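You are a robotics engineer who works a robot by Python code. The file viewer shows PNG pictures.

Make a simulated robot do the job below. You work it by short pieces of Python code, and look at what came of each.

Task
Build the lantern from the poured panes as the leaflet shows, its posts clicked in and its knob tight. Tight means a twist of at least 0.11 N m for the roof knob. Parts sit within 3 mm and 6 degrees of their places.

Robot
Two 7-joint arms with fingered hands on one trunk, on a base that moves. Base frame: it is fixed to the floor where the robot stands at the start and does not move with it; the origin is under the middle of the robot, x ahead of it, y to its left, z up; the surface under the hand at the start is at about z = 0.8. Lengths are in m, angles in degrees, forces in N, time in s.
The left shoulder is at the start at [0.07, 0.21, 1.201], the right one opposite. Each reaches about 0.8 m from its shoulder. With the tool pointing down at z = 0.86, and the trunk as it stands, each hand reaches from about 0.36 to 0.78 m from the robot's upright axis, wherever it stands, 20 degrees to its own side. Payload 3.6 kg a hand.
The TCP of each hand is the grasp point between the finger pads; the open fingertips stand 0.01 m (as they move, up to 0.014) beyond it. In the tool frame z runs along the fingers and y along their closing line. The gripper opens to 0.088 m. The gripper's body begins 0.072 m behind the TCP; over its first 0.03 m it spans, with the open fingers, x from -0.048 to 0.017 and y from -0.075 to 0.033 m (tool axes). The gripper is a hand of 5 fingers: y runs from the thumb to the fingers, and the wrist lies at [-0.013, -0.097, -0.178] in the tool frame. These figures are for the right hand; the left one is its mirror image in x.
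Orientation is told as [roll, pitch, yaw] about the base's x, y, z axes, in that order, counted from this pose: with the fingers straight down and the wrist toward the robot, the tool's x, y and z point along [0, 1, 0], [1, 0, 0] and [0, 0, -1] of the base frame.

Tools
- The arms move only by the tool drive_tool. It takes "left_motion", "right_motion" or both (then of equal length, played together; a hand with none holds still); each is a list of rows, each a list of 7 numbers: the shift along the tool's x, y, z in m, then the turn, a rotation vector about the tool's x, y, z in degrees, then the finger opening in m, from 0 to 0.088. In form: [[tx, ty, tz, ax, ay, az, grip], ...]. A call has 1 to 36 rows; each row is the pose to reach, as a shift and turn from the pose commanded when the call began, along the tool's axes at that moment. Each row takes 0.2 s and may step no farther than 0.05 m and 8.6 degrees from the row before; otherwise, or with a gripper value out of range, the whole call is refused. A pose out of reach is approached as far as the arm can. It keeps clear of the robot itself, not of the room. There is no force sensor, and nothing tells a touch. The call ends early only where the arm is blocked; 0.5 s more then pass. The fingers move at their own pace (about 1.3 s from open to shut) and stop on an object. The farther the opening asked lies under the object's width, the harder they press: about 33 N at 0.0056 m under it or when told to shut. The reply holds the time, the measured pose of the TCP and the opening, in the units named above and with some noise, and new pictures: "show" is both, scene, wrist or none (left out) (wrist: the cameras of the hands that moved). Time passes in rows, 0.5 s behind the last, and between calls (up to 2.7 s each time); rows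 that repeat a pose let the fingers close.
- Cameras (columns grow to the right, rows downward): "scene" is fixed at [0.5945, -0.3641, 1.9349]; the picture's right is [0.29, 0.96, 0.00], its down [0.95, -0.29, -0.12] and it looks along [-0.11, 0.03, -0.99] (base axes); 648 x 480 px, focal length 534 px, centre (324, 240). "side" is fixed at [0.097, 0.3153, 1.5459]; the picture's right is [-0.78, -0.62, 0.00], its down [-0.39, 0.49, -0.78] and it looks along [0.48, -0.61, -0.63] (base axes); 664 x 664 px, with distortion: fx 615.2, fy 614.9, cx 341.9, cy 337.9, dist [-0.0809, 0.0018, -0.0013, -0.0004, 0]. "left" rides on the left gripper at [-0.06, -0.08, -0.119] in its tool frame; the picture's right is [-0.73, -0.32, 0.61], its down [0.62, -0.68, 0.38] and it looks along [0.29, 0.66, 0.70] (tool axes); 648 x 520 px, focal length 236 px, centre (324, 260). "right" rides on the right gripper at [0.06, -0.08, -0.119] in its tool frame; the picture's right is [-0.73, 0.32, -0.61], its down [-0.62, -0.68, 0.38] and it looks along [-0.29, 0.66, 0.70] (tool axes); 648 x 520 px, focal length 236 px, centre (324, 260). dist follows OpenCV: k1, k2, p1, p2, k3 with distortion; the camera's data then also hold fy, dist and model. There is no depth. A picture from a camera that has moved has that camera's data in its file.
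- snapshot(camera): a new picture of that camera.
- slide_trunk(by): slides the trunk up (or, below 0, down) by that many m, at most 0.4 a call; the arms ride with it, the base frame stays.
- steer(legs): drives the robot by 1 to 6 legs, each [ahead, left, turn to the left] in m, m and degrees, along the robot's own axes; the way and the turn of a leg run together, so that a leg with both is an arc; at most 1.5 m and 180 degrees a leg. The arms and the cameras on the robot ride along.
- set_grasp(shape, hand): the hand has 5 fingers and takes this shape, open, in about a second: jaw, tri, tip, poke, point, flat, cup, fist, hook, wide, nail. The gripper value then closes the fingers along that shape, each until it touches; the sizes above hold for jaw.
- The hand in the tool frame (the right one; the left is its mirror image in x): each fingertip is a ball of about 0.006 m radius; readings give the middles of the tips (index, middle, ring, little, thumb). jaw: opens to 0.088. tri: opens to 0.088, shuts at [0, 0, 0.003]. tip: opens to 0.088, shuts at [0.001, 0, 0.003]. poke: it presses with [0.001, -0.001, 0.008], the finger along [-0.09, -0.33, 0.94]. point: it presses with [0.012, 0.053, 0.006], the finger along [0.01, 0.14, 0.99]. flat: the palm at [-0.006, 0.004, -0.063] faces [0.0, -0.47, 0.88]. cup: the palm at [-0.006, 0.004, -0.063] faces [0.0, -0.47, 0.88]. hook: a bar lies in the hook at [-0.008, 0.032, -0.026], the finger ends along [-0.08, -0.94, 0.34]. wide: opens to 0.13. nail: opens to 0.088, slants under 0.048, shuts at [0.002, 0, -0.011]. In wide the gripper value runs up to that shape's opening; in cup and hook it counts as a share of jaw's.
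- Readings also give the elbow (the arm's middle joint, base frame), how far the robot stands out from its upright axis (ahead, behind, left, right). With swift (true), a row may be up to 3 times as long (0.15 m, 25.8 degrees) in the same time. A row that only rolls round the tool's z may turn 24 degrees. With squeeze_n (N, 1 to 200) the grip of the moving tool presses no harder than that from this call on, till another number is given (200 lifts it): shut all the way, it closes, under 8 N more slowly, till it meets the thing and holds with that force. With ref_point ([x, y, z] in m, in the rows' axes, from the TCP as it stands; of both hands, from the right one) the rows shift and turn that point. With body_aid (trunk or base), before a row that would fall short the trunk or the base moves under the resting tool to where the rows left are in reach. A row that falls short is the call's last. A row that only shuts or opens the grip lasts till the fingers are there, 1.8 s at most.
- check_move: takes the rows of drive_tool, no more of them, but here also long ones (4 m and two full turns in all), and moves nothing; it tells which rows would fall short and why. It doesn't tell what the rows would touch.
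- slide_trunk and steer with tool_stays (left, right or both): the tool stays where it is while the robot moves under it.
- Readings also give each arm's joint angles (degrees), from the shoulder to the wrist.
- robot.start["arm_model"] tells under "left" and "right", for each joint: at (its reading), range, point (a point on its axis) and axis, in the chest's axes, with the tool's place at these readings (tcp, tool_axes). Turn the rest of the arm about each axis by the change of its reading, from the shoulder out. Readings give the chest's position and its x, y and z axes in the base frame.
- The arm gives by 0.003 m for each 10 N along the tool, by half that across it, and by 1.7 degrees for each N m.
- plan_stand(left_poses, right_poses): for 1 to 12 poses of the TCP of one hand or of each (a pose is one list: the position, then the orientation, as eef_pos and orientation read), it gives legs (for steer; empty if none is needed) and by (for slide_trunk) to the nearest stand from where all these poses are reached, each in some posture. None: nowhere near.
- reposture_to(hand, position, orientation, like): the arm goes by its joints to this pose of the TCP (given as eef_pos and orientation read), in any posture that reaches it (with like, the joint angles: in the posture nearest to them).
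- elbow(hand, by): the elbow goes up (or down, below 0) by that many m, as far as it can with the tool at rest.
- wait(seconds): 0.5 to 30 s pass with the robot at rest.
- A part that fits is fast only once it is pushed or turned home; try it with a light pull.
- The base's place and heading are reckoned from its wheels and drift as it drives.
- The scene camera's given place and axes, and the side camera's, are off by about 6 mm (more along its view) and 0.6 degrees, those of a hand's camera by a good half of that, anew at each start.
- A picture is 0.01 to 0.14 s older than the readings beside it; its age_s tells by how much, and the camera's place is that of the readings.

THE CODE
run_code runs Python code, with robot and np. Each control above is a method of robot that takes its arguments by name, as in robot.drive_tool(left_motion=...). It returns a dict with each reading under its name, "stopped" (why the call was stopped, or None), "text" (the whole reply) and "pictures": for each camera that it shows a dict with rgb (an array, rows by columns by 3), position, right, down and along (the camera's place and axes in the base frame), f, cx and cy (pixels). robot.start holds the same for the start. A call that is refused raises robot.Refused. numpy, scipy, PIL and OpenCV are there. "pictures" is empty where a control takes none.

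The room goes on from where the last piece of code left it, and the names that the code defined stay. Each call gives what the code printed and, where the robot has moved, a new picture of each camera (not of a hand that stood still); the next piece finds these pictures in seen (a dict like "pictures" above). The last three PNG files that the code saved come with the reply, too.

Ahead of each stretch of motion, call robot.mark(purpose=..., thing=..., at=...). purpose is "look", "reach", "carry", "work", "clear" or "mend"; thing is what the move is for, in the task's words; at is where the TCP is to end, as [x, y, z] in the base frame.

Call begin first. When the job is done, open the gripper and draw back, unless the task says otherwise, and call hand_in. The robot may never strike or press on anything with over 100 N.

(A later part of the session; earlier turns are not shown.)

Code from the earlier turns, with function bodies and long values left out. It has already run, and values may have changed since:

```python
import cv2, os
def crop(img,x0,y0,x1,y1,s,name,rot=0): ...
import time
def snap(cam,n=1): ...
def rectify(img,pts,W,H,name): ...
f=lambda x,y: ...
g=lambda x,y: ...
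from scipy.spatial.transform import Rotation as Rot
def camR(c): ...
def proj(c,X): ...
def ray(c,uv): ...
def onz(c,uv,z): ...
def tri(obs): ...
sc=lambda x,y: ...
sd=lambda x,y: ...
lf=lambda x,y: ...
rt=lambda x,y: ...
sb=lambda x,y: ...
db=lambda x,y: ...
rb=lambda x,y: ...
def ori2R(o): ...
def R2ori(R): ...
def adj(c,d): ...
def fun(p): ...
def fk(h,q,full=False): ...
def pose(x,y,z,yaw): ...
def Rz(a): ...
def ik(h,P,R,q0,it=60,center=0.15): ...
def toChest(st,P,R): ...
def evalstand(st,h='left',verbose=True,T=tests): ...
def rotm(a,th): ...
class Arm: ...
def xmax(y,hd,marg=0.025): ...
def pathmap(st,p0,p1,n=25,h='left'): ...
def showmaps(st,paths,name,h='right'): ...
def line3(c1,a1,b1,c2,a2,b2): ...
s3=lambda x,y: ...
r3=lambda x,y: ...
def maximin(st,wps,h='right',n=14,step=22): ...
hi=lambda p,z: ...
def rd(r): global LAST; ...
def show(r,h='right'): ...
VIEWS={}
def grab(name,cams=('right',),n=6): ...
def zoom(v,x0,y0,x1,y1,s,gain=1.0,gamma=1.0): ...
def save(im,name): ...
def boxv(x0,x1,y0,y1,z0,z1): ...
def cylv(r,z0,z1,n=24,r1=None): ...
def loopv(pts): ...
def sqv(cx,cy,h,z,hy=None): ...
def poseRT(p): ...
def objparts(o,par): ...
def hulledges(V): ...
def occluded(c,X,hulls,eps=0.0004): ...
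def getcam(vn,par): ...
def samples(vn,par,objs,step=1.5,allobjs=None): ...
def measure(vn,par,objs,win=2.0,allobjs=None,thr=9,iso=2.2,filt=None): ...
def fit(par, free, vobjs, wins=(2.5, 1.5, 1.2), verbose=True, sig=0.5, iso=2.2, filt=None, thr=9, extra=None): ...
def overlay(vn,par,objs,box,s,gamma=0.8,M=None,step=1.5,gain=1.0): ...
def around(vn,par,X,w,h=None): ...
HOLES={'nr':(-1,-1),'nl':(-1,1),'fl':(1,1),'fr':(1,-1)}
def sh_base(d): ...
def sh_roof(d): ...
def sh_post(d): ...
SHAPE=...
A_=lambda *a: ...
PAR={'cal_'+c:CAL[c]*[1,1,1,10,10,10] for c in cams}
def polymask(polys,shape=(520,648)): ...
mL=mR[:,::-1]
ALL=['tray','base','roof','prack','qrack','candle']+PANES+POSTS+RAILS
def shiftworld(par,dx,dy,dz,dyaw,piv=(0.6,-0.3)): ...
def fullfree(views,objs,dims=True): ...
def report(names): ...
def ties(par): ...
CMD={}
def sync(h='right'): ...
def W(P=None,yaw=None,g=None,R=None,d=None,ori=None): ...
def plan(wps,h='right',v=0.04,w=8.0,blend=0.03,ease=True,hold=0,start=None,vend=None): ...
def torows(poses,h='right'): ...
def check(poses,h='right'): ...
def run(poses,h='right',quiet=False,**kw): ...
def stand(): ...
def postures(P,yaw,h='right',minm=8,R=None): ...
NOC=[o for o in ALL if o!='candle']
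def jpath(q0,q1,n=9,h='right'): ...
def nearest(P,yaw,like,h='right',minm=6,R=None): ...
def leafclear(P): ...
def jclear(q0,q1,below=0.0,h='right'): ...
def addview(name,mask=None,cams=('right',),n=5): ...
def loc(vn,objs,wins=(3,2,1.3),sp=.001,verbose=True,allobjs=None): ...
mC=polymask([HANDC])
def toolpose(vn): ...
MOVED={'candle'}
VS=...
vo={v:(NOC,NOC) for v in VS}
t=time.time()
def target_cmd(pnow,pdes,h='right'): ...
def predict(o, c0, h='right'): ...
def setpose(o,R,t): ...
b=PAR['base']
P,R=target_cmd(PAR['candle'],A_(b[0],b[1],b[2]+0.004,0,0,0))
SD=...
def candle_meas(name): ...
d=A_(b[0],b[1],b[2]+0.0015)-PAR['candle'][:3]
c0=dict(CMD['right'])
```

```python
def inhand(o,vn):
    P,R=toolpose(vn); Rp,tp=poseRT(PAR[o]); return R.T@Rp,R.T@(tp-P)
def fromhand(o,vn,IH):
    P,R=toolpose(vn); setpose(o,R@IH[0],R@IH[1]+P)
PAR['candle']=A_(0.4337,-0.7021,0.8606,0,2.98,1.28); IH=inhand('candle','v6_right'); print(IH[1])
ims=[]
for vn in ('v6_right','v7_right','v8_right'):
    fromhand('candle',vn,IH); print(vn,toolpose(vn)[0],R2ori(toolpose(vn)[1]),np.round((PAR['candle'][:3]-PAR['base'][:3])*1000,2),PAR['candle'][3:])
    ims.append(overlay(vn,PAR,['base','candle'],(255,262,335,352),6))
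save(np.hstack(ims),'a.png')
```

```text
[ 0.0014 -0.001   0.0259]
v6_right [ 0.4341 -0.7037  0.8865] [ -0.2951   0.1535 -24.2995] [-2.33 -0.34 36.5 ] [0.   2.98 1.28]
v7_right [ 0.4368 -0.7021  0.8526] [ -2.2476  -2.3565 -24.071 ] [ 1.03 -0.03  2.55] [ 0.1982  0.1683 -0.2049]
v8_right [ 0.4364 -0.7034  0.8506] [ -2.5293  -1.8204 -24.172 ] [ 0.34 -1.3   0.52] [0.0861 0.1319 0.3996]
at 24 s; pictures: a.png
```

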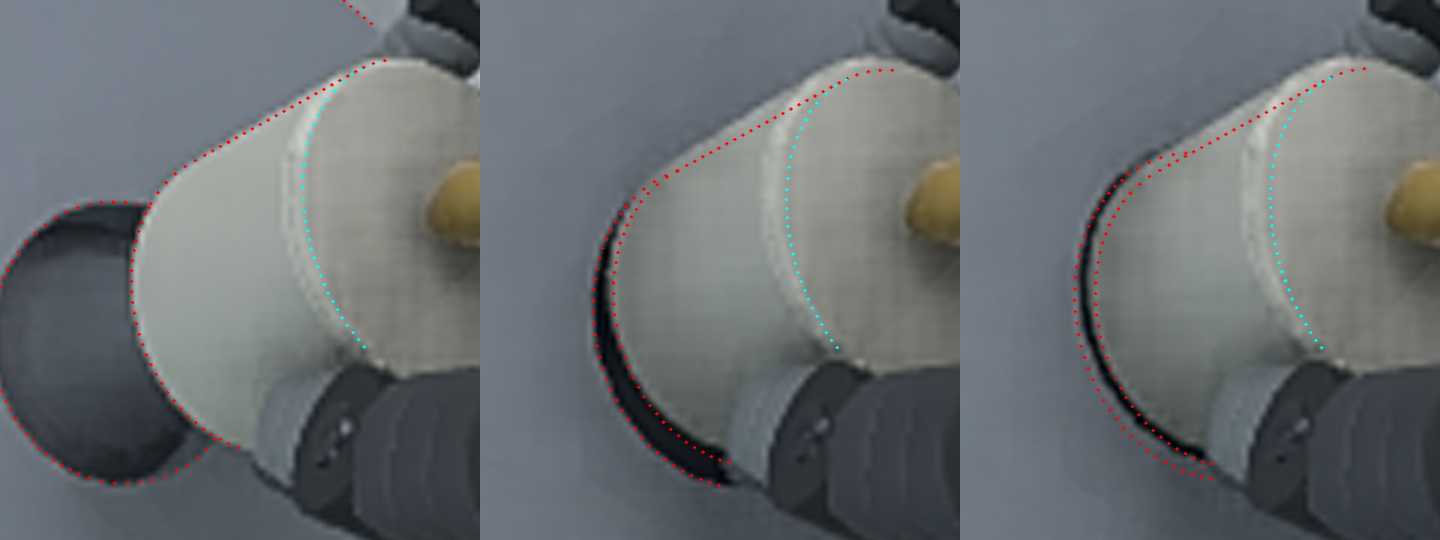

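```python
for vn in ['v%d_right'%k for k in range(1,9)]:
    v=VIEWS[vn]; R=ori2R(v['ori']); print(vn,R.T@(v['position']-v['tcp']),R.T@v['right'],R.T@v['along'],v['age_s'])
s0=robot.start; R=ori2R(s0['right_orientation']); v=s0['pictures']['right']; print(R.T@(v['position']-s0['right_eef_pos']),R.T@v['right'],R.T@v['along'])
ps_=[robot.snapshot(camera='right')['pictures']['right'] for i in range(3)]
for p in ps_: print(p['position'],p['along'],np.abs(p['rgb']-VIEWS['v8_right']['f32']).mean())
print(VIEWS['v8_right']['position'],VIEWS['v8_right']['along'])
M,SD=loc('v8_right',['base'],allobjs=['base','candle']); report(['v_v8_right']); print(SD)
save(overlay('v8_right',PAR,['base'],(95,190,375,490),4,M=M),'a.png')
```

```text
v1_right [ 0.0591 -0.0789 -0.1203] [-0.7255  0.3248 -0.6067] [-0.2897  0.6556  0.6974] 0.047
v2_right [ 0.0574 -0.0787 -0.1181] [-0.7256  0.3237 -0.6073] [-0.2895  0.6569  0.6962] 0.02
v3_right [ 0.0582 -0.0792 -0.1193] [-0.7276  0.3239 -0.6047] [-0.288   0.6557  0.6978] 0.043
v4_right [ 0.0598 -0.0794 -0.119 ] [-0.7246  0.3239 -0.6084] [-0.2906  0.6569  0.6957] 0.041
v5_right [ 0.0592 -0.0781 -0.1183] [-0.7254  0.3236 -0.6074] [-0.289   0.6578  0.6956] 0.039
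v6_right [ 0.0592 -0.0809 -0.1194] [-0.7265  0.3231 -0.6065] [-0.289   0.6571  0.6962] 0.035
v7_right [ 0.0603 -0.0792 -0.1189] [-0.7269  0.3217 -0.6068] [-0.2914  0.6556  0.6966] 0.034
v8_right [ 0.0599 -0.0791 -0.1177] [-0.7265  0.3222 -0.607 ] [-0.2899  0.6572  0.6957] 0.017
[ 0.0595 -0.0809 -0.12  ] [-0.7252  0.3232 -0.608 ] [-0.2904  0.6572  0.6956]
[ 0.3861 -0.6098  0.9634] [ 0.4948 -0.5666 -0.6589] 1.3923545
[ 0.3861 -0.6098  0.9634] [ 0.4948 -0.5666 -0.6589] 1.7461016
[ 0.3861 -0.6098  0.9634] [ 0.4948 -0.5666 -0.6589] 6.097854
[ 0.3861 -0.6098  0.9634] [ 0.4948 -0.5666 -0.6589]
   v8_right 406 med|r| 0.11 inl 0.92
v_v8_right [-0.07 -1.02  1.26] [-0.45  0.08 -0.35]
{'v_v8_right': array([0.0003, 0.0001, 0.0001, 0.0081, 0.0178, 0.0079])}
at 24 s; pictures: a.png
```

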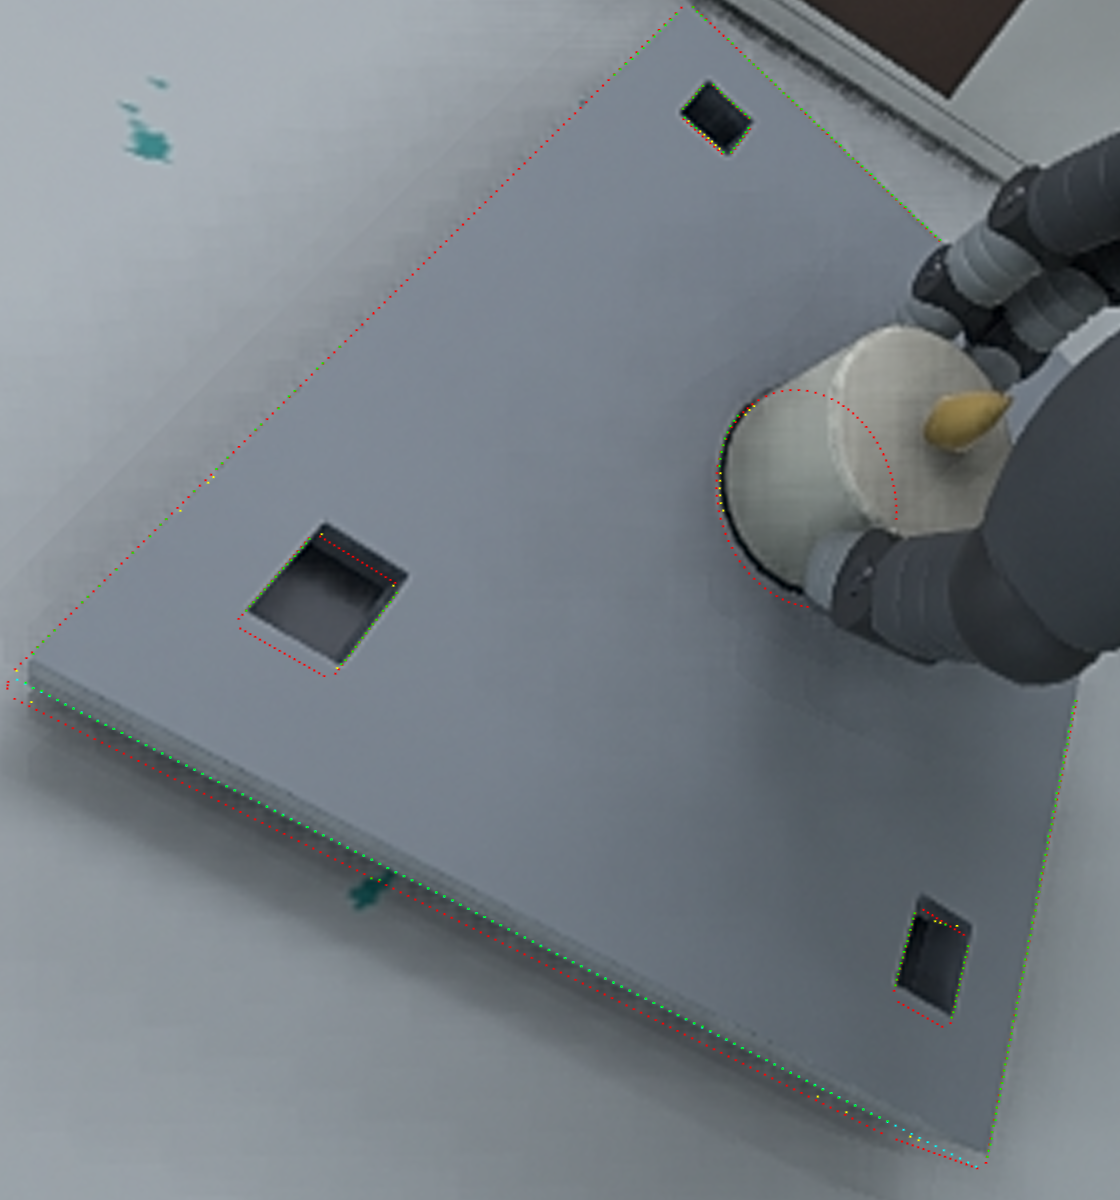

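```python
lib3=r'''
def gradimg(vn):
    v=VIEWS[vn]
    if 'gx' not in v:
        f=cv2.GaussianBlur(v['f32'],(0,0),0.6); v['gx']=cv2.Sobel(f,cv2.CV_32F,1,0,ksize=1)/2; v['gy']=cv2.Sobel(f,cv2.CV_32F,0,1,ksize=1)/2
    return v['gx'],v['gy']
def coarse(vn,objs,allobjs,rng=(3,3,3),st=0.5,filt=None,cap=25,axes=None):
    # best world shift (m) of objs in this view
    S,c=samples(vn,PAR,objs,step=2.0,allobjs=allobjs); S=[s for s in S if s['o'] in objs and (filt is None or filt(s))]
    parts={o:objparts(o,PAR) for o in objs}
    X=np.array([parts[s['o']][s['pi']][1][s['a']]*(1-s['t'])+parts[s['o']][s['pi']][1][s['b']]*s['t'] for s in S])
    w=np.array([3.0 if parts[s['o']][s['pi']][0]=='loop' else 1.0 for s in S])
    if len(X)>500: k=np.random.RandomState(0).choice(len(X),500,replace=False); X=X[k]; w=w[k]; S=[S[i] for i in k]
    tg=np.array([s['tg'] for s in S]); nn=np.c_[-tg[:,1],tg[:,0]].astype(np.float32)
    gx,gy=gradimg(vn); g=[np.arange(-a,a+1e-6,st)*1e-3 if a>0 else np.zeros(1) for a in rng]
    Dl=np.array(np.meshgrid(*g,indexing='ij')).reshape(3,-1).T
    if axes is not None: Dl=Dl@np.asarray(axes).T
    uv=proj(c,(X[None]+Dl[:,None]).reshape(-1,3)).reshape(len(Dl),len(X),2).astype(np.float32)-0.5
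    a=cv2.remap(gx,uv[...,0],uv[...,1],cv2.INTER_LINEAR); b=cv2.remap(gy,uv[...,0],uv[...,1],cv2.INTER_LINEAR)
    m=np.linalg.norm(a*nn[None,:,0,None]+b*nn[None,:,1,None],axis=2)
    sc=(cap*np.tanh(m/cap))@w/w.sum(); i=sc.argmax()
    return Dl[i],sc[i]
CT_P=np.array([0.0594,-0.0796,-0.1190])
_M=np.array([[-0.7261,0.3232,-0.6069],[0,0,0],[-0.2898,0.6567,0.6963]]); _M[1]=np.cross(_M[2],_M[0]); _U,_,_Vt=np.linalg.svd(_M.T); CT_R=_U@_Vt
def toolpose(vn):
    c=getcam(vn,PAR); e=PAR['cal_right']*[1,1,1,.1,.1,.1]
    Rc=CT_R@Rot.from_rotvec(e[3:]).as_matrix(); pc=CT_P+CT_R@e[:3]
    R=camR(c)@Rc.T
    return c['position']-R@pc,R
def loc(vn,objs,wins=(1.5,1.2),sp=.0015,verbose=False,allobjs=None,rng=(3,3,3)):
    allobjs=allobjs or ALL; PAR['v_'+vn]=np.zeros(6)
    d,sc=coarse(vn,objs,allobjs,rng)
    PAR['v_'+vn][:3]=-camR(getcam(vn,PAR)).T@d
    M,SD=fit(PAR,{'v_'+vn:(range(6),np.zeros(6),[sp]*3+[.025]*3)},{vn:(objs,allobjs)},wins=wins,verbose=False)
    rr=np.abs([s['r'] for s in M[vn]]); p=PAR['v_'+vn]
    print(' loc',vn,'n',len(rr),'med %.2f inl %.2f'%(np.median(rr),np.mean(rr<0.5)),np.round(p[:3]*1000,1),np.round(np.degrees(p[3:]*.1),2))
    return M,SD
'''
exec(lib3); open('lib3.py','w').write(lib3)
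for vn in ('v6_right','v7_right','v8_right'): loc(vn,['base'],allobjs=['base','candle'])
PAR['candle']=A_(0.4337,-0.7021,0.8606,0,2.98,1.28); IH=inhand('candle','v6_right'); print(IH[1])
ims=[]
for vn in ('v6_right','v7_right','v8_right'):
    fromhand('candle',vn,IH); print(vn,toolpose(vn)[0],R2ori(toolpose(vn)[1]),VIEWS[vn]['tcp'],np.round((PAR['candle'][:3]-PAR['base'][:3])*1000,2),PAR['candle'][3:])
    ims.append(overlay(vn,PAR,['base','candle'],(255,262,335,352),5))
save(np.hstack(ims),'a.png')
```

```text
loc v6_right n 479 med 0.11 inl 0.97 [ 0.3 -0.1 -0.1] [0.05 0.02 0.03]
 loc v7_right n 572 med 0.10 inl 0.94 [-1.2  0.6 -0.3] [ 0.08  0.19 -0.07]
 loc v8_right n 585 med 0.11 inl 0.98 [-0.2  1.3 -1. ] [-0.02  0.16 -0.02]
[0.0015 0.0002 0.0263]
v6_right [ 0.433  -0.7033  0.8869] [ -0.2309   0.122  -24.2794] [ 0.434  -0.7036  0.8862] [-2.33 -0.34 36.5 ] [0.   2.98 1.28]
v7_right [ 0.4372 -0.7016  0.8524] [ -2.2404  -2.3315 -24.214 ] [ 0.4373 -0.7026  0.853 ] [2.55 0.09 2.03] [ 0.0317  0.1401 -0.131 ]
v8_right [ 0.4352 -0.7024  0.8502] [ -2.2028  -2.3437 -24.1806] [ 0.4361 -0.7025  0.8511] [ 0.51 -0.66 -0.26] [ 0.0666  0.1693 -0.1575]
at 24 s; pictures: a.png
```

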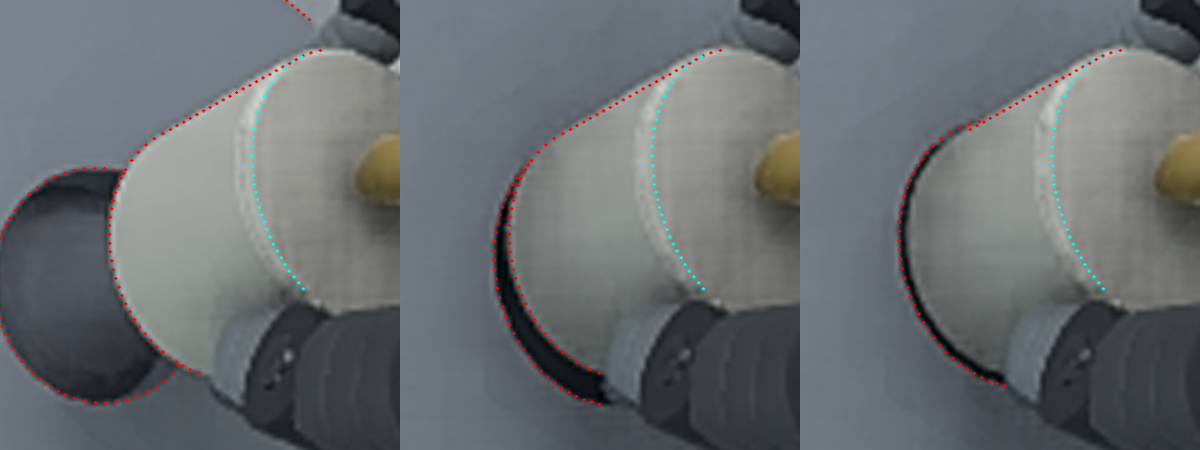

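```python
c0=dict(CMD['right'])
r=run(plan([W(d=[-0.0002,0.0002,-0.0105])],v=0.004,hold=1))
addview('v9',mC,n=3); loc('v9_right',['base'],allobjs=['base','candle'])
fromhand('candle','v9_right',IH); print(np.round((PAR['candle'][:3]-PAR['base'][:3])*1000,2),'tool-cmd',np.round((toolpose('v9_right')[0]-CMD['right']['P'])*1000,2))
save(np.hstack([overlay('v9_right',PAR,['base','candle'],(255,262,355,352),5),zoom(VIEWS['v8_right'],255,262,355,352,5,1,.8)]),'a.png')
```

```text
t 25.2 pos [ 0.4355 -0.7032  0.8408] [-2.1, -2.2, -24.1] err mm [ 0.4 -0.3  1.2] deg [0.2 0.1 0.2] w 0.0291 q [85, 105, -146, 68, 45, 9, 66] cz 1.2567
 loc v9_right n 618 med 0.11 inl 0.97 [-0.6  0.  -0.3] [ 0.    0.09 -0.02]
[  0.52  -1.32 -10.32] tool-cmd [ 0.08 -0.13  0.52]
at 25 s; pictures: scene, right, side, a.png
```

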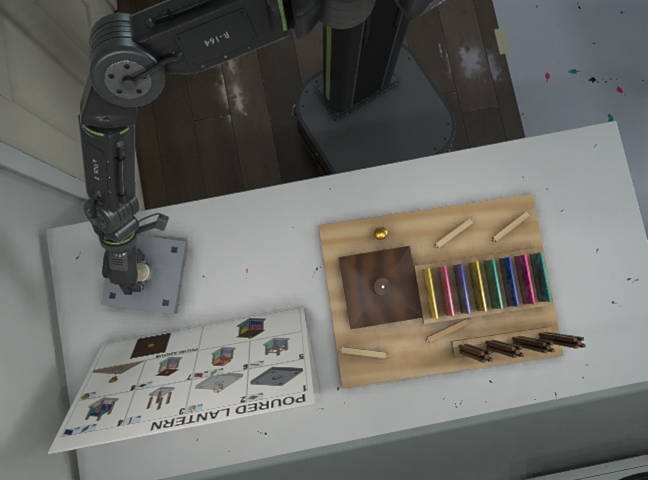

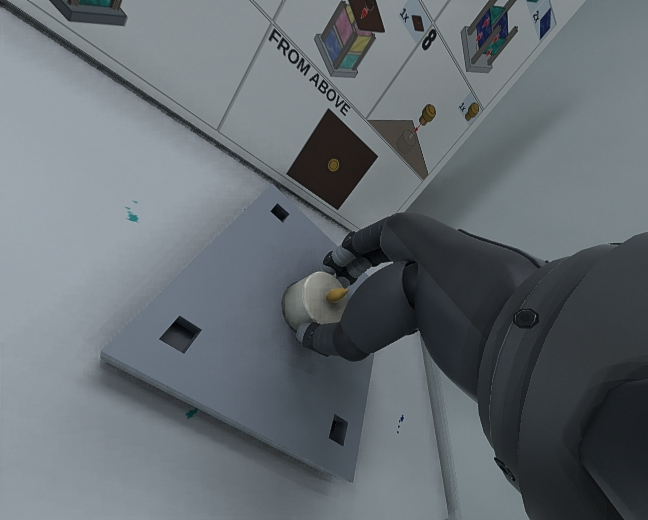

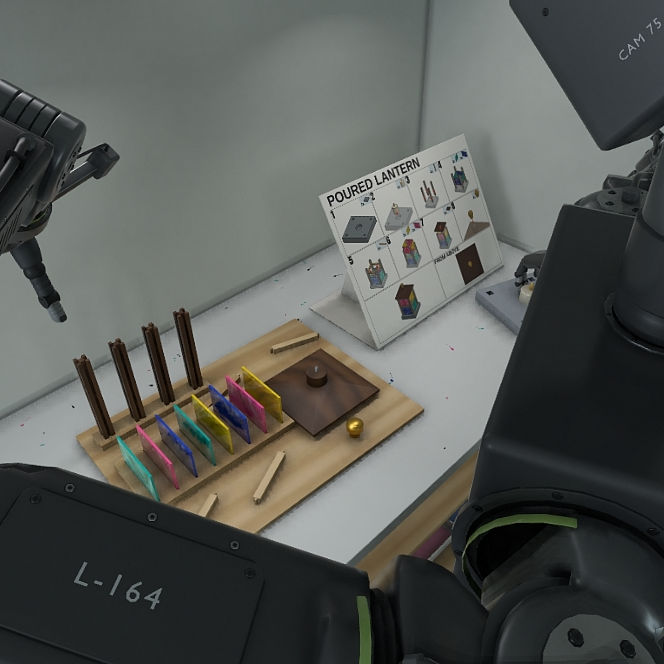

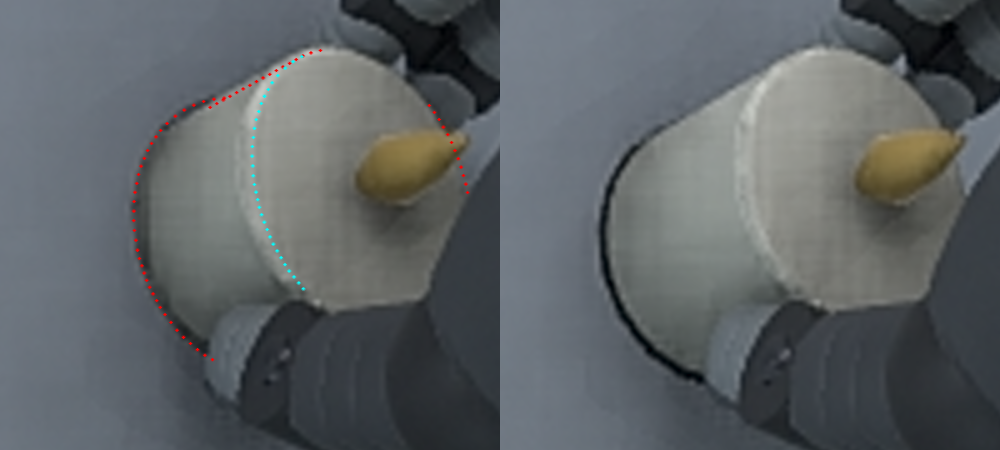

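```python
b=PAR['base']; PAR['candle']=A_(b[0],b[1],b[2]-0.0105,0,0,0)
def cat(*lists):
    return [p for l in lists for p in l]
def st_(ps): return dict(P=ps[-1][0],R=ps[-1][1],g=ps[-1][2])
def grip(g,ps=None):
    c=st_(ps) if ps else CMD['right']; return [(c['P'].copy(),c['R'].copy(),g)]
q=PAR['q1']
p1=grip(0.052); p1+=plan([W(d=[0,0,0.05])],start=st_(p1),v=0.025,ease=False)
p2=plan([W([0.45,-0.66,0.94],-22),W([0.54,-0.43,0.98],-10,0.045),W([0.68,-0.22,1.02],-8),W([q[0],q[1],1.005],q[3],0.04)],start=st_(p1))
txt=check(p1+p2+plan([W(d=[0,0,-0.045])],start=st_(p2))); print(len(p1+p2),txt)
if txt.startswith('every'):
    robot.mark(purpose='clear',thing='candle',at=list(p1[-1][0]))
    r=run(p1)
    robot.mark(purpose='reach',thing='post',at=[q[0],q[1],0.962])
    r=run(p2); print(r['right_fingertips'])
    HAND40=[(648,228),(600,240),(550,256),(500,232),(460,222),(415,207),(388,210),(348,226),(312,268),(326,292),(350,296),(336,320),(300,322),(290,340),(296,360),(322,372),(362,366),(420,336),(478,400),(520,520),(648,520)]
    m40=polymask([HAND40]); addview('v10',m40)
    loc('v10_right',[o for o in NOC if o!='q1'],allobjs=ALL)
    M,SD=fit(PAR,{'q1':([0,1,3,4,5],None,[.002,.002,1,.3,.3])},{'v10_right':(['q1'],ALL),'v4_right':(['q1'],NOC),'v3_right':(['q1'],NOC)}); report(['q1']); print(toolpose('v10_right')[0]-CMD['right']['P'])
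```

```text
23 every row is in reach
right fingertips at the last pose, as now bent (base frame): [[0.796, -0.117, 0.958], [0.791, -0.132, 0.958], [0.767, -0.141, 1.016], [0.765, -0.151, 1.02], [0.752, -0.117, 0.959]]
t 27.5 pos [ 0.435  -0.702   0.8889] [-2.1, -2.3, -24.3] err mm [-0.1  0.9 -0.7] deg [ 0.1  0.  -0. ] w 0.0512 q [60, 110, -121, 76, 39, 8, 74] cz 1.2566
t 31.9 pos [ 0.7738 -0.1202  1.0069] [-0.2, 0.4, -8.2] err mm [0.2 0.5 1.9] deg [-0.1  0.4 -0.2] w 0.0402 q [71, 42, -73, 82, 43, -75, 64] cz 1.254
[[0.0079, 0.0264, 0.0043], [-0.0071, 0.0259, 0.0029], [-0.0212, -0.0058, -0.0472], [-0.0299, -0.0071, -0.0512], [-0.0002, -0.0274, 0.0024]]
 loc v10_right n 3032 med 0.14 inl 0.91 [ 0.4 -0.3  0.5] [-0.04  0.04 -0.15]
   v10_right 369 med|r| 0.19 inl 0.83
   v4_right 821 med|r| 0.10 inl 0.90
   v3_right 204 med|r| 0.14 inl 0.99
q1 [ 0.7735 -0.1207  0.8206] [-8.02  0.02  0.05]
[0.0022 0.0006 0.0016]
at 32 s; pictures: scene, right, side
```

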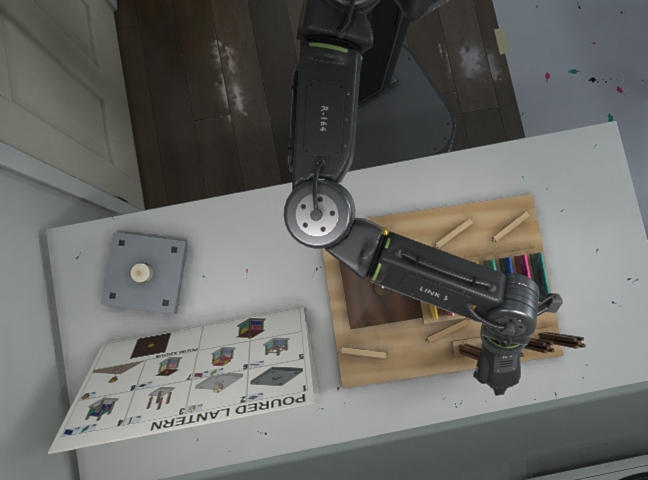

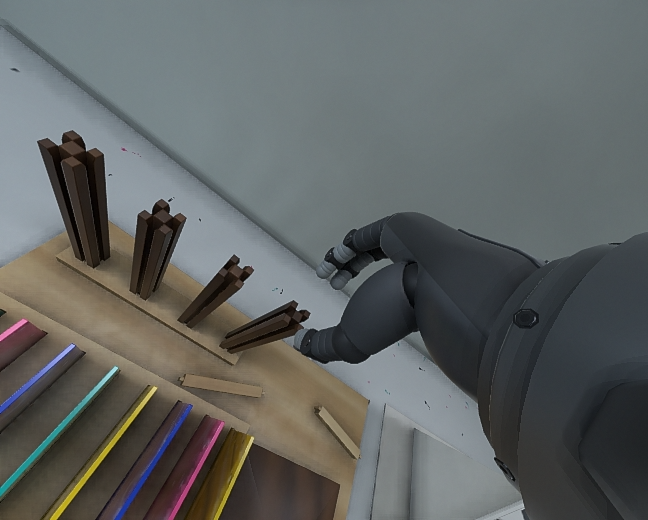

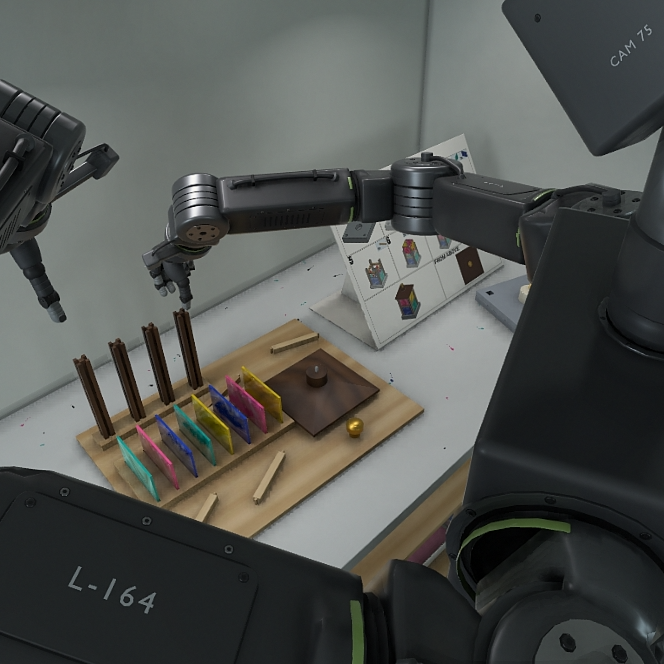

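```python
q=PAR['q1']
p1=plan([W([q[0]-0.0008,q[1]-0.0002,0.960],q[3],0.034)],v=0.02); p1+=grip(0.0,p1)
r=run(p1,squeeze_n=200); print(r['right_fingertips'])
HAND18=[(648,228),(600,240),(550,256),(500,232),(460,222),(415,207),(388,210),(345,226),(318,262),(306,288),(312,306),(300,316),(300,335),(322,356),(362,362),(420,336),(478,400),(520,520),(648,520)]
m18=polymask([HAND18]); addview('v11',m18)
OTH=[o for o in NOC if o!='q1']
loc('v11_right',OTH); print(toolpose('v11_right')[0]-CMD['right']['P'])
robot.mark(purpose='carry',thing='post',at=[0.4635,-0.7746,0.964])
r=run(plan([W(d=[0,0,0.03])],v=0.012)); print(r['right_fingertips'])
addview('v12',m18,('right','side','left')); loc('v12_right',OTH); print(toolpose('v12_right')[0]-CMD['right']['P'])
save(np.hstack([zoom(VIEWS['v11_right'],205,255,355,365,5,1,.7),zoom(VIEWS['v12_right'],205,255,355,365,5,1,.7)]),'a.png')
save(np.hstack([zoom(VIEWS['v12_side'],160,270,220,400,7,1,.7),zoom(VIEWS['v12_left'],560,130,648,260,7,1,.7)]),'b.png')
```

```text
t 35.0 pos [ 0.7726 -0.1207  0.96  ] [-0.1, 0.1, -8.2] err mm [-0.1  0.2  0. ] deg [-0.1  0.1 -0.2] w 0.0075 q [67, 41, -75, 79, 40, -69, 67] cz 1.2568
[[0.0086, 0.0082, 0.0025], [-0.0084, 0.0063, 0.0015], [-0.0216, -0.0055, -0.0509], [-0.0304, -0.0066, -0.0559], [0.0012, -0.0133, 0.0024]]
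 loc v11_right n 3304 med 0.17 inl 0.87 [ 0.1 -0.7  0.3] [-0.02  0.05 -0.05]
[ 0.0013 -0.0003 -0.0003]
t 36.5 pos [ 0.7723 -0.1214  0.989 ] [-0.1, 0.1, -8.2] err mm [-0.4 -0.5 -1. ] deg [-0.1  0.1 -0.2] w 0.0074 q [70, 42, -74, 82, 41, -73, 66] cz 1.2568
[[0.0079, 0.007, 0.0026], [-0.0084, 0.0063, 0.0015], [-0.0214, -0.0047, -0.054], [-0.0305, -0.0055, -0.0591], [0.0012, -0.0133, 0.0024]]
 loc v12_right n 3108 med 0.15 inl 0.89 [1.2 0.3 0.7] [-0.04 -0.01 -0.08]
[ 0.0007 -0.0009 -0.0008]
at 36 s; pictures: scene, right, side, a.png, b.png
```

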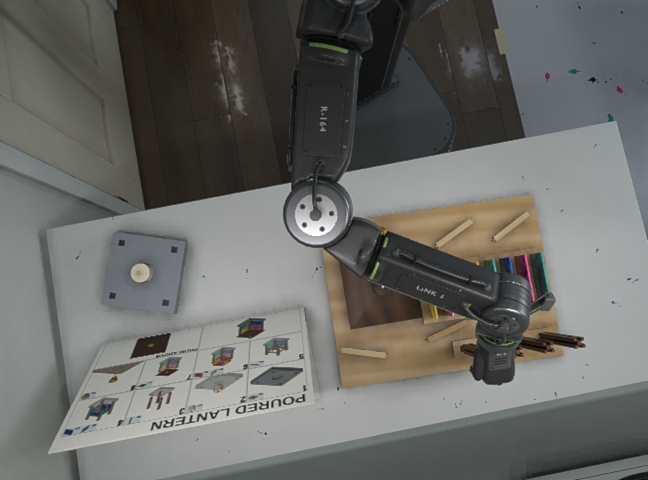

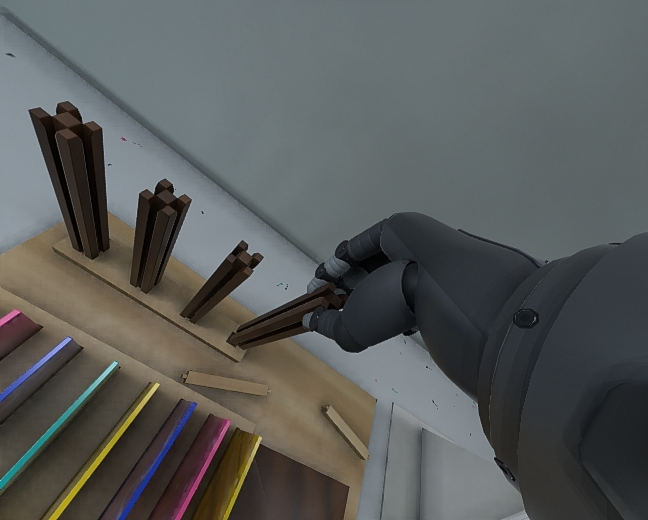

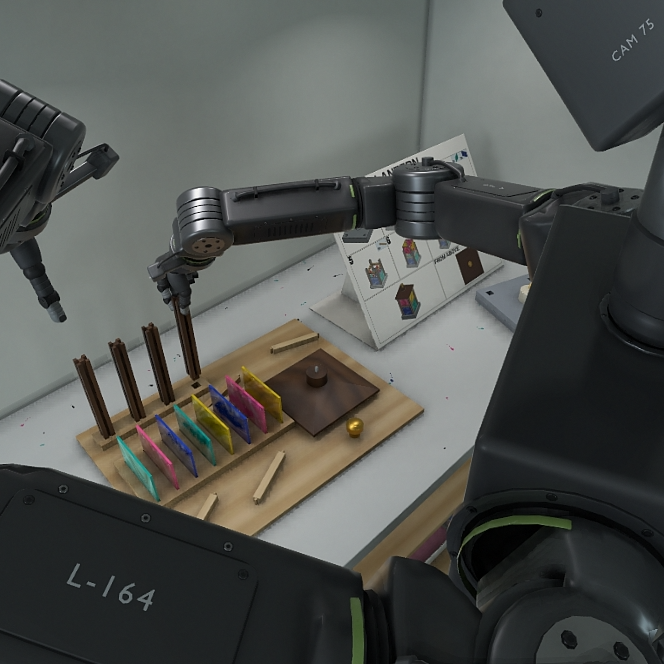

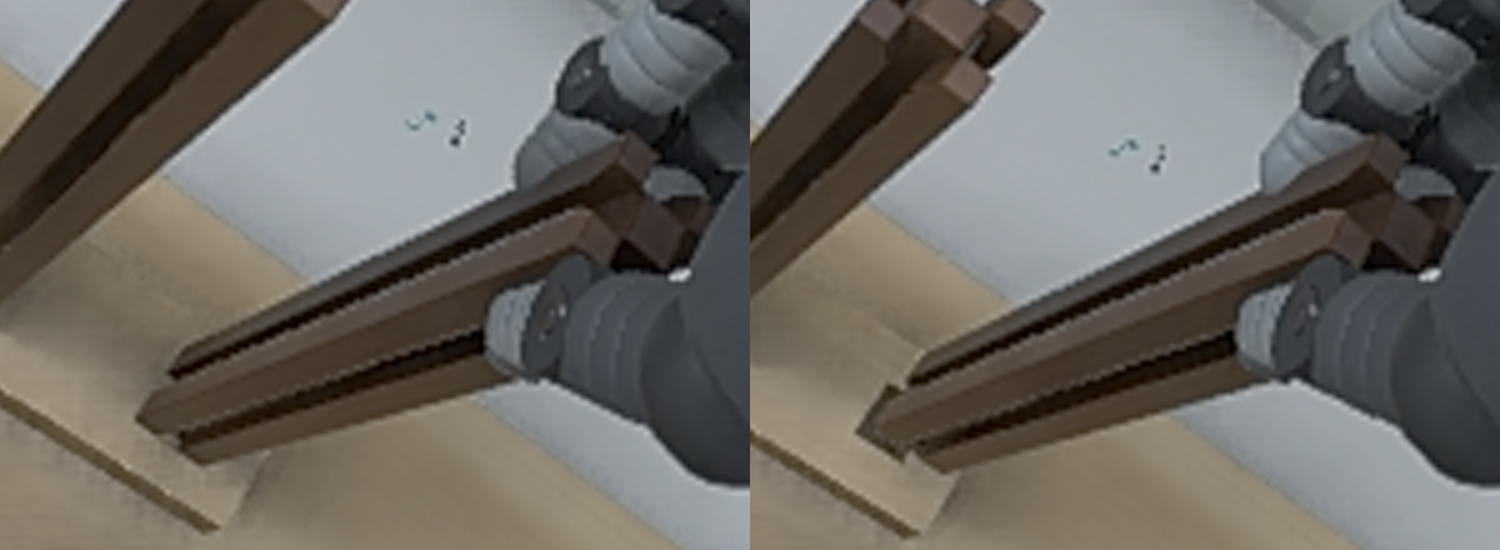

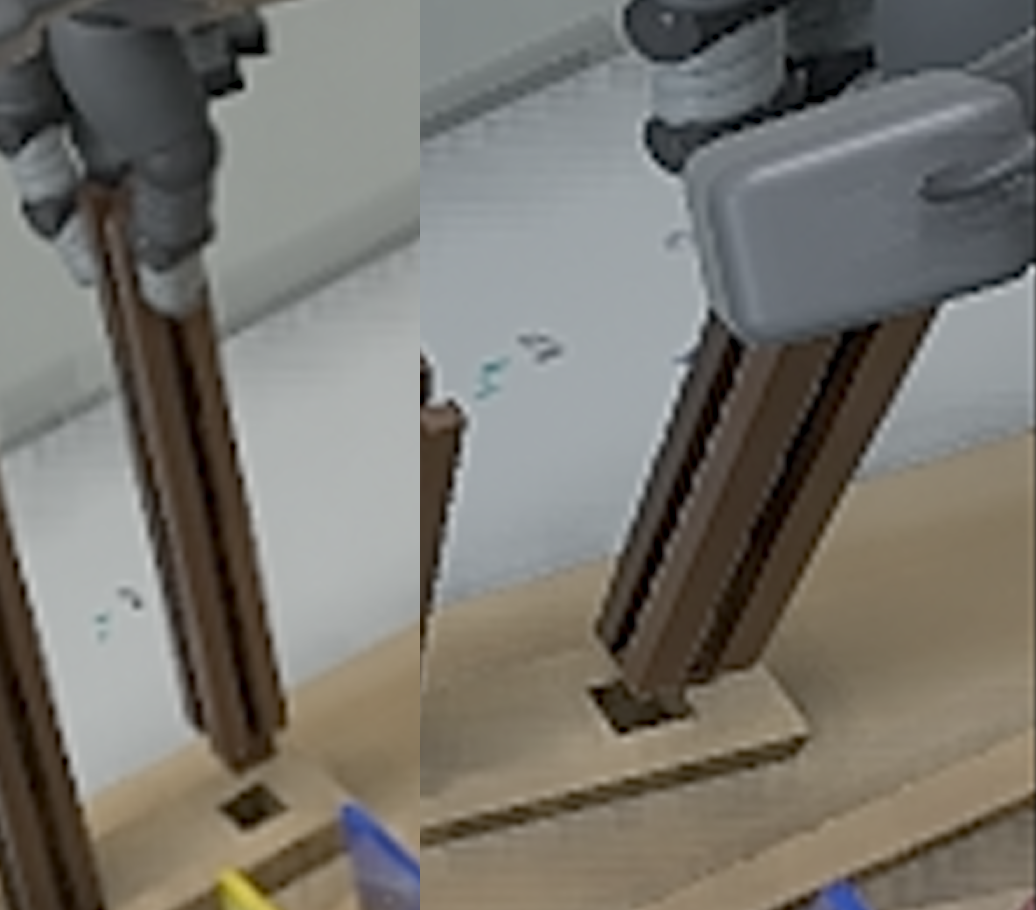

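```python
def sh_post(d):
    a,g,c,H,pg,pl=d
    return [('solid',boxv(*sorted((sx*g,sx*a)),*sorted((sy*g,sy*a)),0,H-0.004)) for sx in(-1,1) for sy in (-1,1)]+[('occ',boxv(-c,c,-c,c,0,H)),('solid',boxv(-pg,pg,-pg,pg,-pl,0))]
SHAPE['post']=sh_post; PAR['d_post']=np.r_[PAR['d_post'][:4],0.006,0.011]
MOVED.add('q1'); Q1RACK=PAR['q1'].copy()
M,SD=fit(PAR,{'q1':(range(6),None,[.001,.001,.0002,2,1,1])},{'v11_right':(['q1'],ALL)},wins=(3,2,1.3)); report(['q1'])
IH=inhand('q1','v11_right'); print('in hand',IH[1]); fromhand('q1','v12_right',IH); report(['q1'])
VIEWS['v12_side']['mask']=VIEWS['v1_side']['mask']|polymask([[(140,170),(664,100),(664,260),(230,250),(200,320),(160,318)]],(664,664))
VIEWS['v12_left']['mask']=mL|polymask([[(585,100),(648,100),(648,176),(606,182),(596,174)]]); PAR['v_v12_left']=np.zeros(6)
loc('v12_left',[o for o in OTH if o not in('base',)])
PAR['v_v12_side']=np.zeros(6); loc('v12_side',OTH,rng=(0,0,0))
M,SD=fit(PAR,{'q1':(range(6),None,[.002,.002,.001,2,1,1]),'d_post':([4,5],None,.002)},{v:(['q1'],ALL) for v in ('v12_right','v12_side','v12_left')},wins=(2.5,2,1.3,1.2)); report(['q1','d_post']); print(SD)
IH=inhand('q1','v12_right'); print('in hand',IH[1])
save(np.hstack([overlay('v12_right',PAR,['q1'],(220,300,290,360),10,.7),overlay('v12_side',PAR,['q1'],(178,352,210,392),15,.7),overlay('v12_left',PAR,['q1'],(580,200,620,240),15,.7)]),'a.png')
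```

```text
v11_right 344 med|r| 0.12 inl 0.96
q1 [ 0.7734 -0.1205  0.8206] [-11.54   0.08  -1.29]
in hand [ 0.0009 -0.0004  0.1391]
q1 [ 0.7727 -0.1211  0.8501] [-11.55   0.07  -1.24]
 loc v12_left n 2026 med 0.11 inl 0.95 [ 0.2 -0.5  0. ] [0.   0.06 0.  ]
 loc v12_side n 2698 med 0.09 inl 0.96 [-0.2  0.1 -0. ] [ 0.01  0.01 -0.  ]
   v12_right 357 med|r| 0.13 inl 0.94
   v12_side 199 med|r| 0.09 inl 0.98
   v12_left 238 med|r| 0.10 inl 0.97
q1 [ 0.7707 -0.1199  0.8501] [-10.81   0.17  -0.84]
d_post [  8.96   2.06   4.   159.84   5.61   9.73]
{'q1': array([0.0002, 0.0002, 0.0006, 0.2364, 0.1453, 0.2194]), 'd_post': array([0.0003, 0.0008])}
in hand [ 0.0018 -0.0026  0.1391]
at 36 s; pictures: a.png
```

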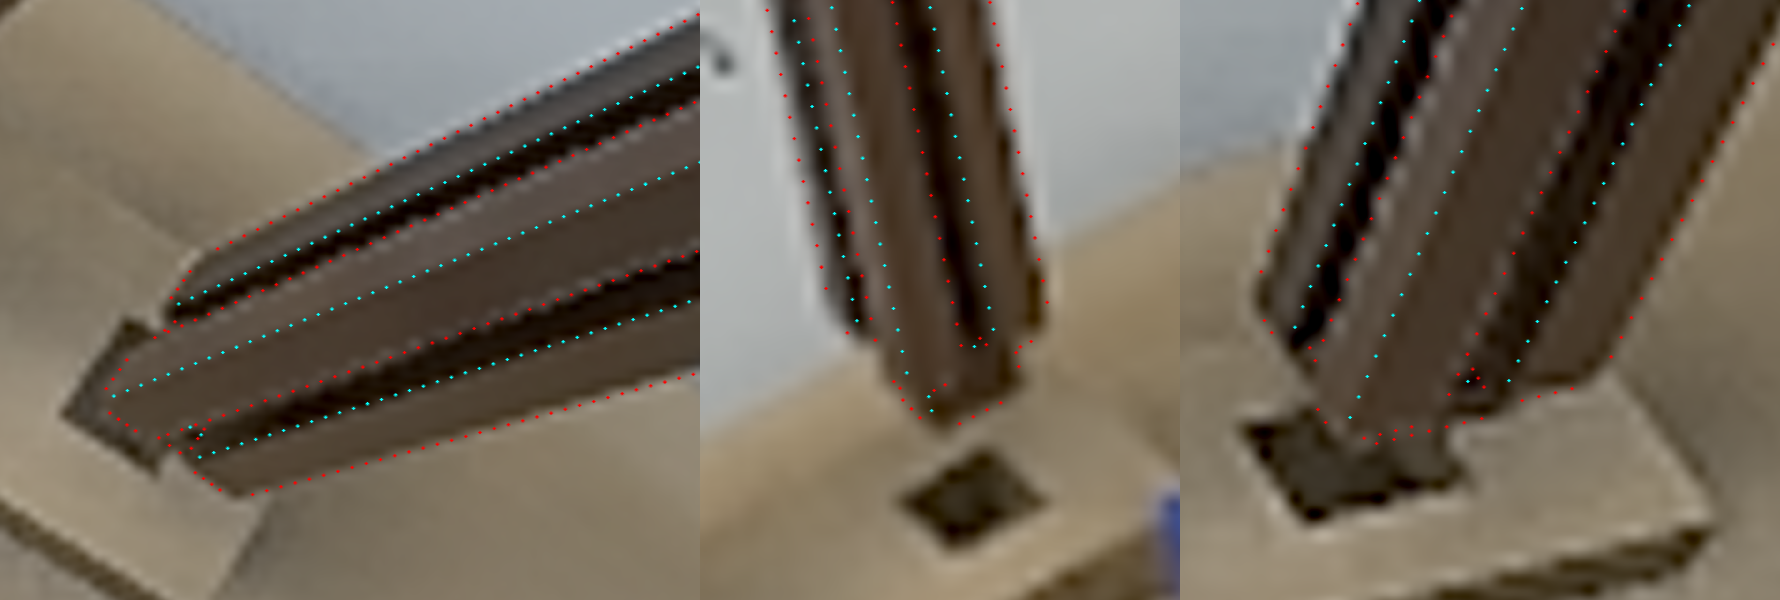

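```python
PAR['d_post'][4:]=[0.006,0.012]
def holepos(k):
    b=PAR['base']; s=HOLES[k]; return b[:3]+Rz(b[3])@A_(s[0]*0.055,s[1]*0.055,0)
def tool_for(IH,pdes):
    Rd,td=poseRT(pdes); R=Rd@IH[0].T; return td-R@IH[1],R
hp=holepos('fr'); P,R=tool_for(IH,A_(hp[0],hp[1],hp[2]+0.012+0.007,PAR['base'][3],0,0)); print(P,R2ori(R))
ps=plan([W([0.755,-0.135,1.04]),W([0.63,-0.28,1.05],-12),W([0.54,-0.45,1.035],-16),W(P+[0.008,0.03,0.03],R=R),W(P,R=R)],blend=0.02)
txt=check(ps+plan([W(d=[0,0,-0.03])],start=st_(ps))); print(len(ps),txt)
if txt.startswith('every'):
    r=run(ps); print(r['right_fingertips'])
    addview('v13',m18)
    LAN=['base','candle','q1']
    fromhand('q1','v13_right',IH); loc('v13_right',['base'],allobjs=LAN); fromhand('q1','v13_right',IH); report(['q1'])
    M,SD=fit(PAR,{'q1':(range(6),None,[.002,.002,.0002,2,1,1])},{'v13_right':(['q1'],LAN)},wins=(2,1.3,1.2)); report(['q1']); print(SD,inhand('q1','v13_right')[1],hp)
    save(overlay('v13_right',PAR,LAN,(140,230,350,400),6,.7),'a.png')
```

```text
[ 0.4677 -0.7775  0.9821] [ -0.2465   1.0083 -21.7126]
22 every row is in reach
right fingertips at the last pose, as now bent (base frame): [[0.477, -0.773, 0.95], [0.471, -0.788, 0.951], [0.456, -0.796, 1.007], [0.452, -0.805, 1.012], [0.456, -0.772, 0.951]]
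t 41.5 pos [ 0.4693 -0.7807  0.9822] [-0.3, 1.2, -21.6] err mm [ 1.6 -3.2  0.1] deg [0.  0.2 0.1] w 0.0069 q [101, 108, -118, 44, 123, -45, -39] cz 1.259
[[0.0073, 0.0075, 0.0032], [-0.0075, 0.0074, 0.0032], [-0.0202, -0.0041, -0.0549], [-0.0307, -0.0047, -0.0605], [-0.0007, -0.0119, 0.001]]
 loc v13_right n 438 med 0.06 inl 0.95 [-0.4 -0.2  0.2] [-0.04 -0.03 -0.04]
q1 [ 0.4628 -0.7769  0.8418] [-24.26  -0.15   0.17]
   v13_right 171 med|r| 0.50 inl 0.50
q1 [ 0.4634 -0.7766  0.8418] [-23.82   0.11  -0.89]
{'q1': array([0.0004, 0.0007, 0.0002, 0.6724, 0.3142, 0.4256])} [ 0.0023 -0.002   0.1391] [ 0.4635 -0.7745  0.8241]
at 41 s; pictures: scene, right, side, a.png
```

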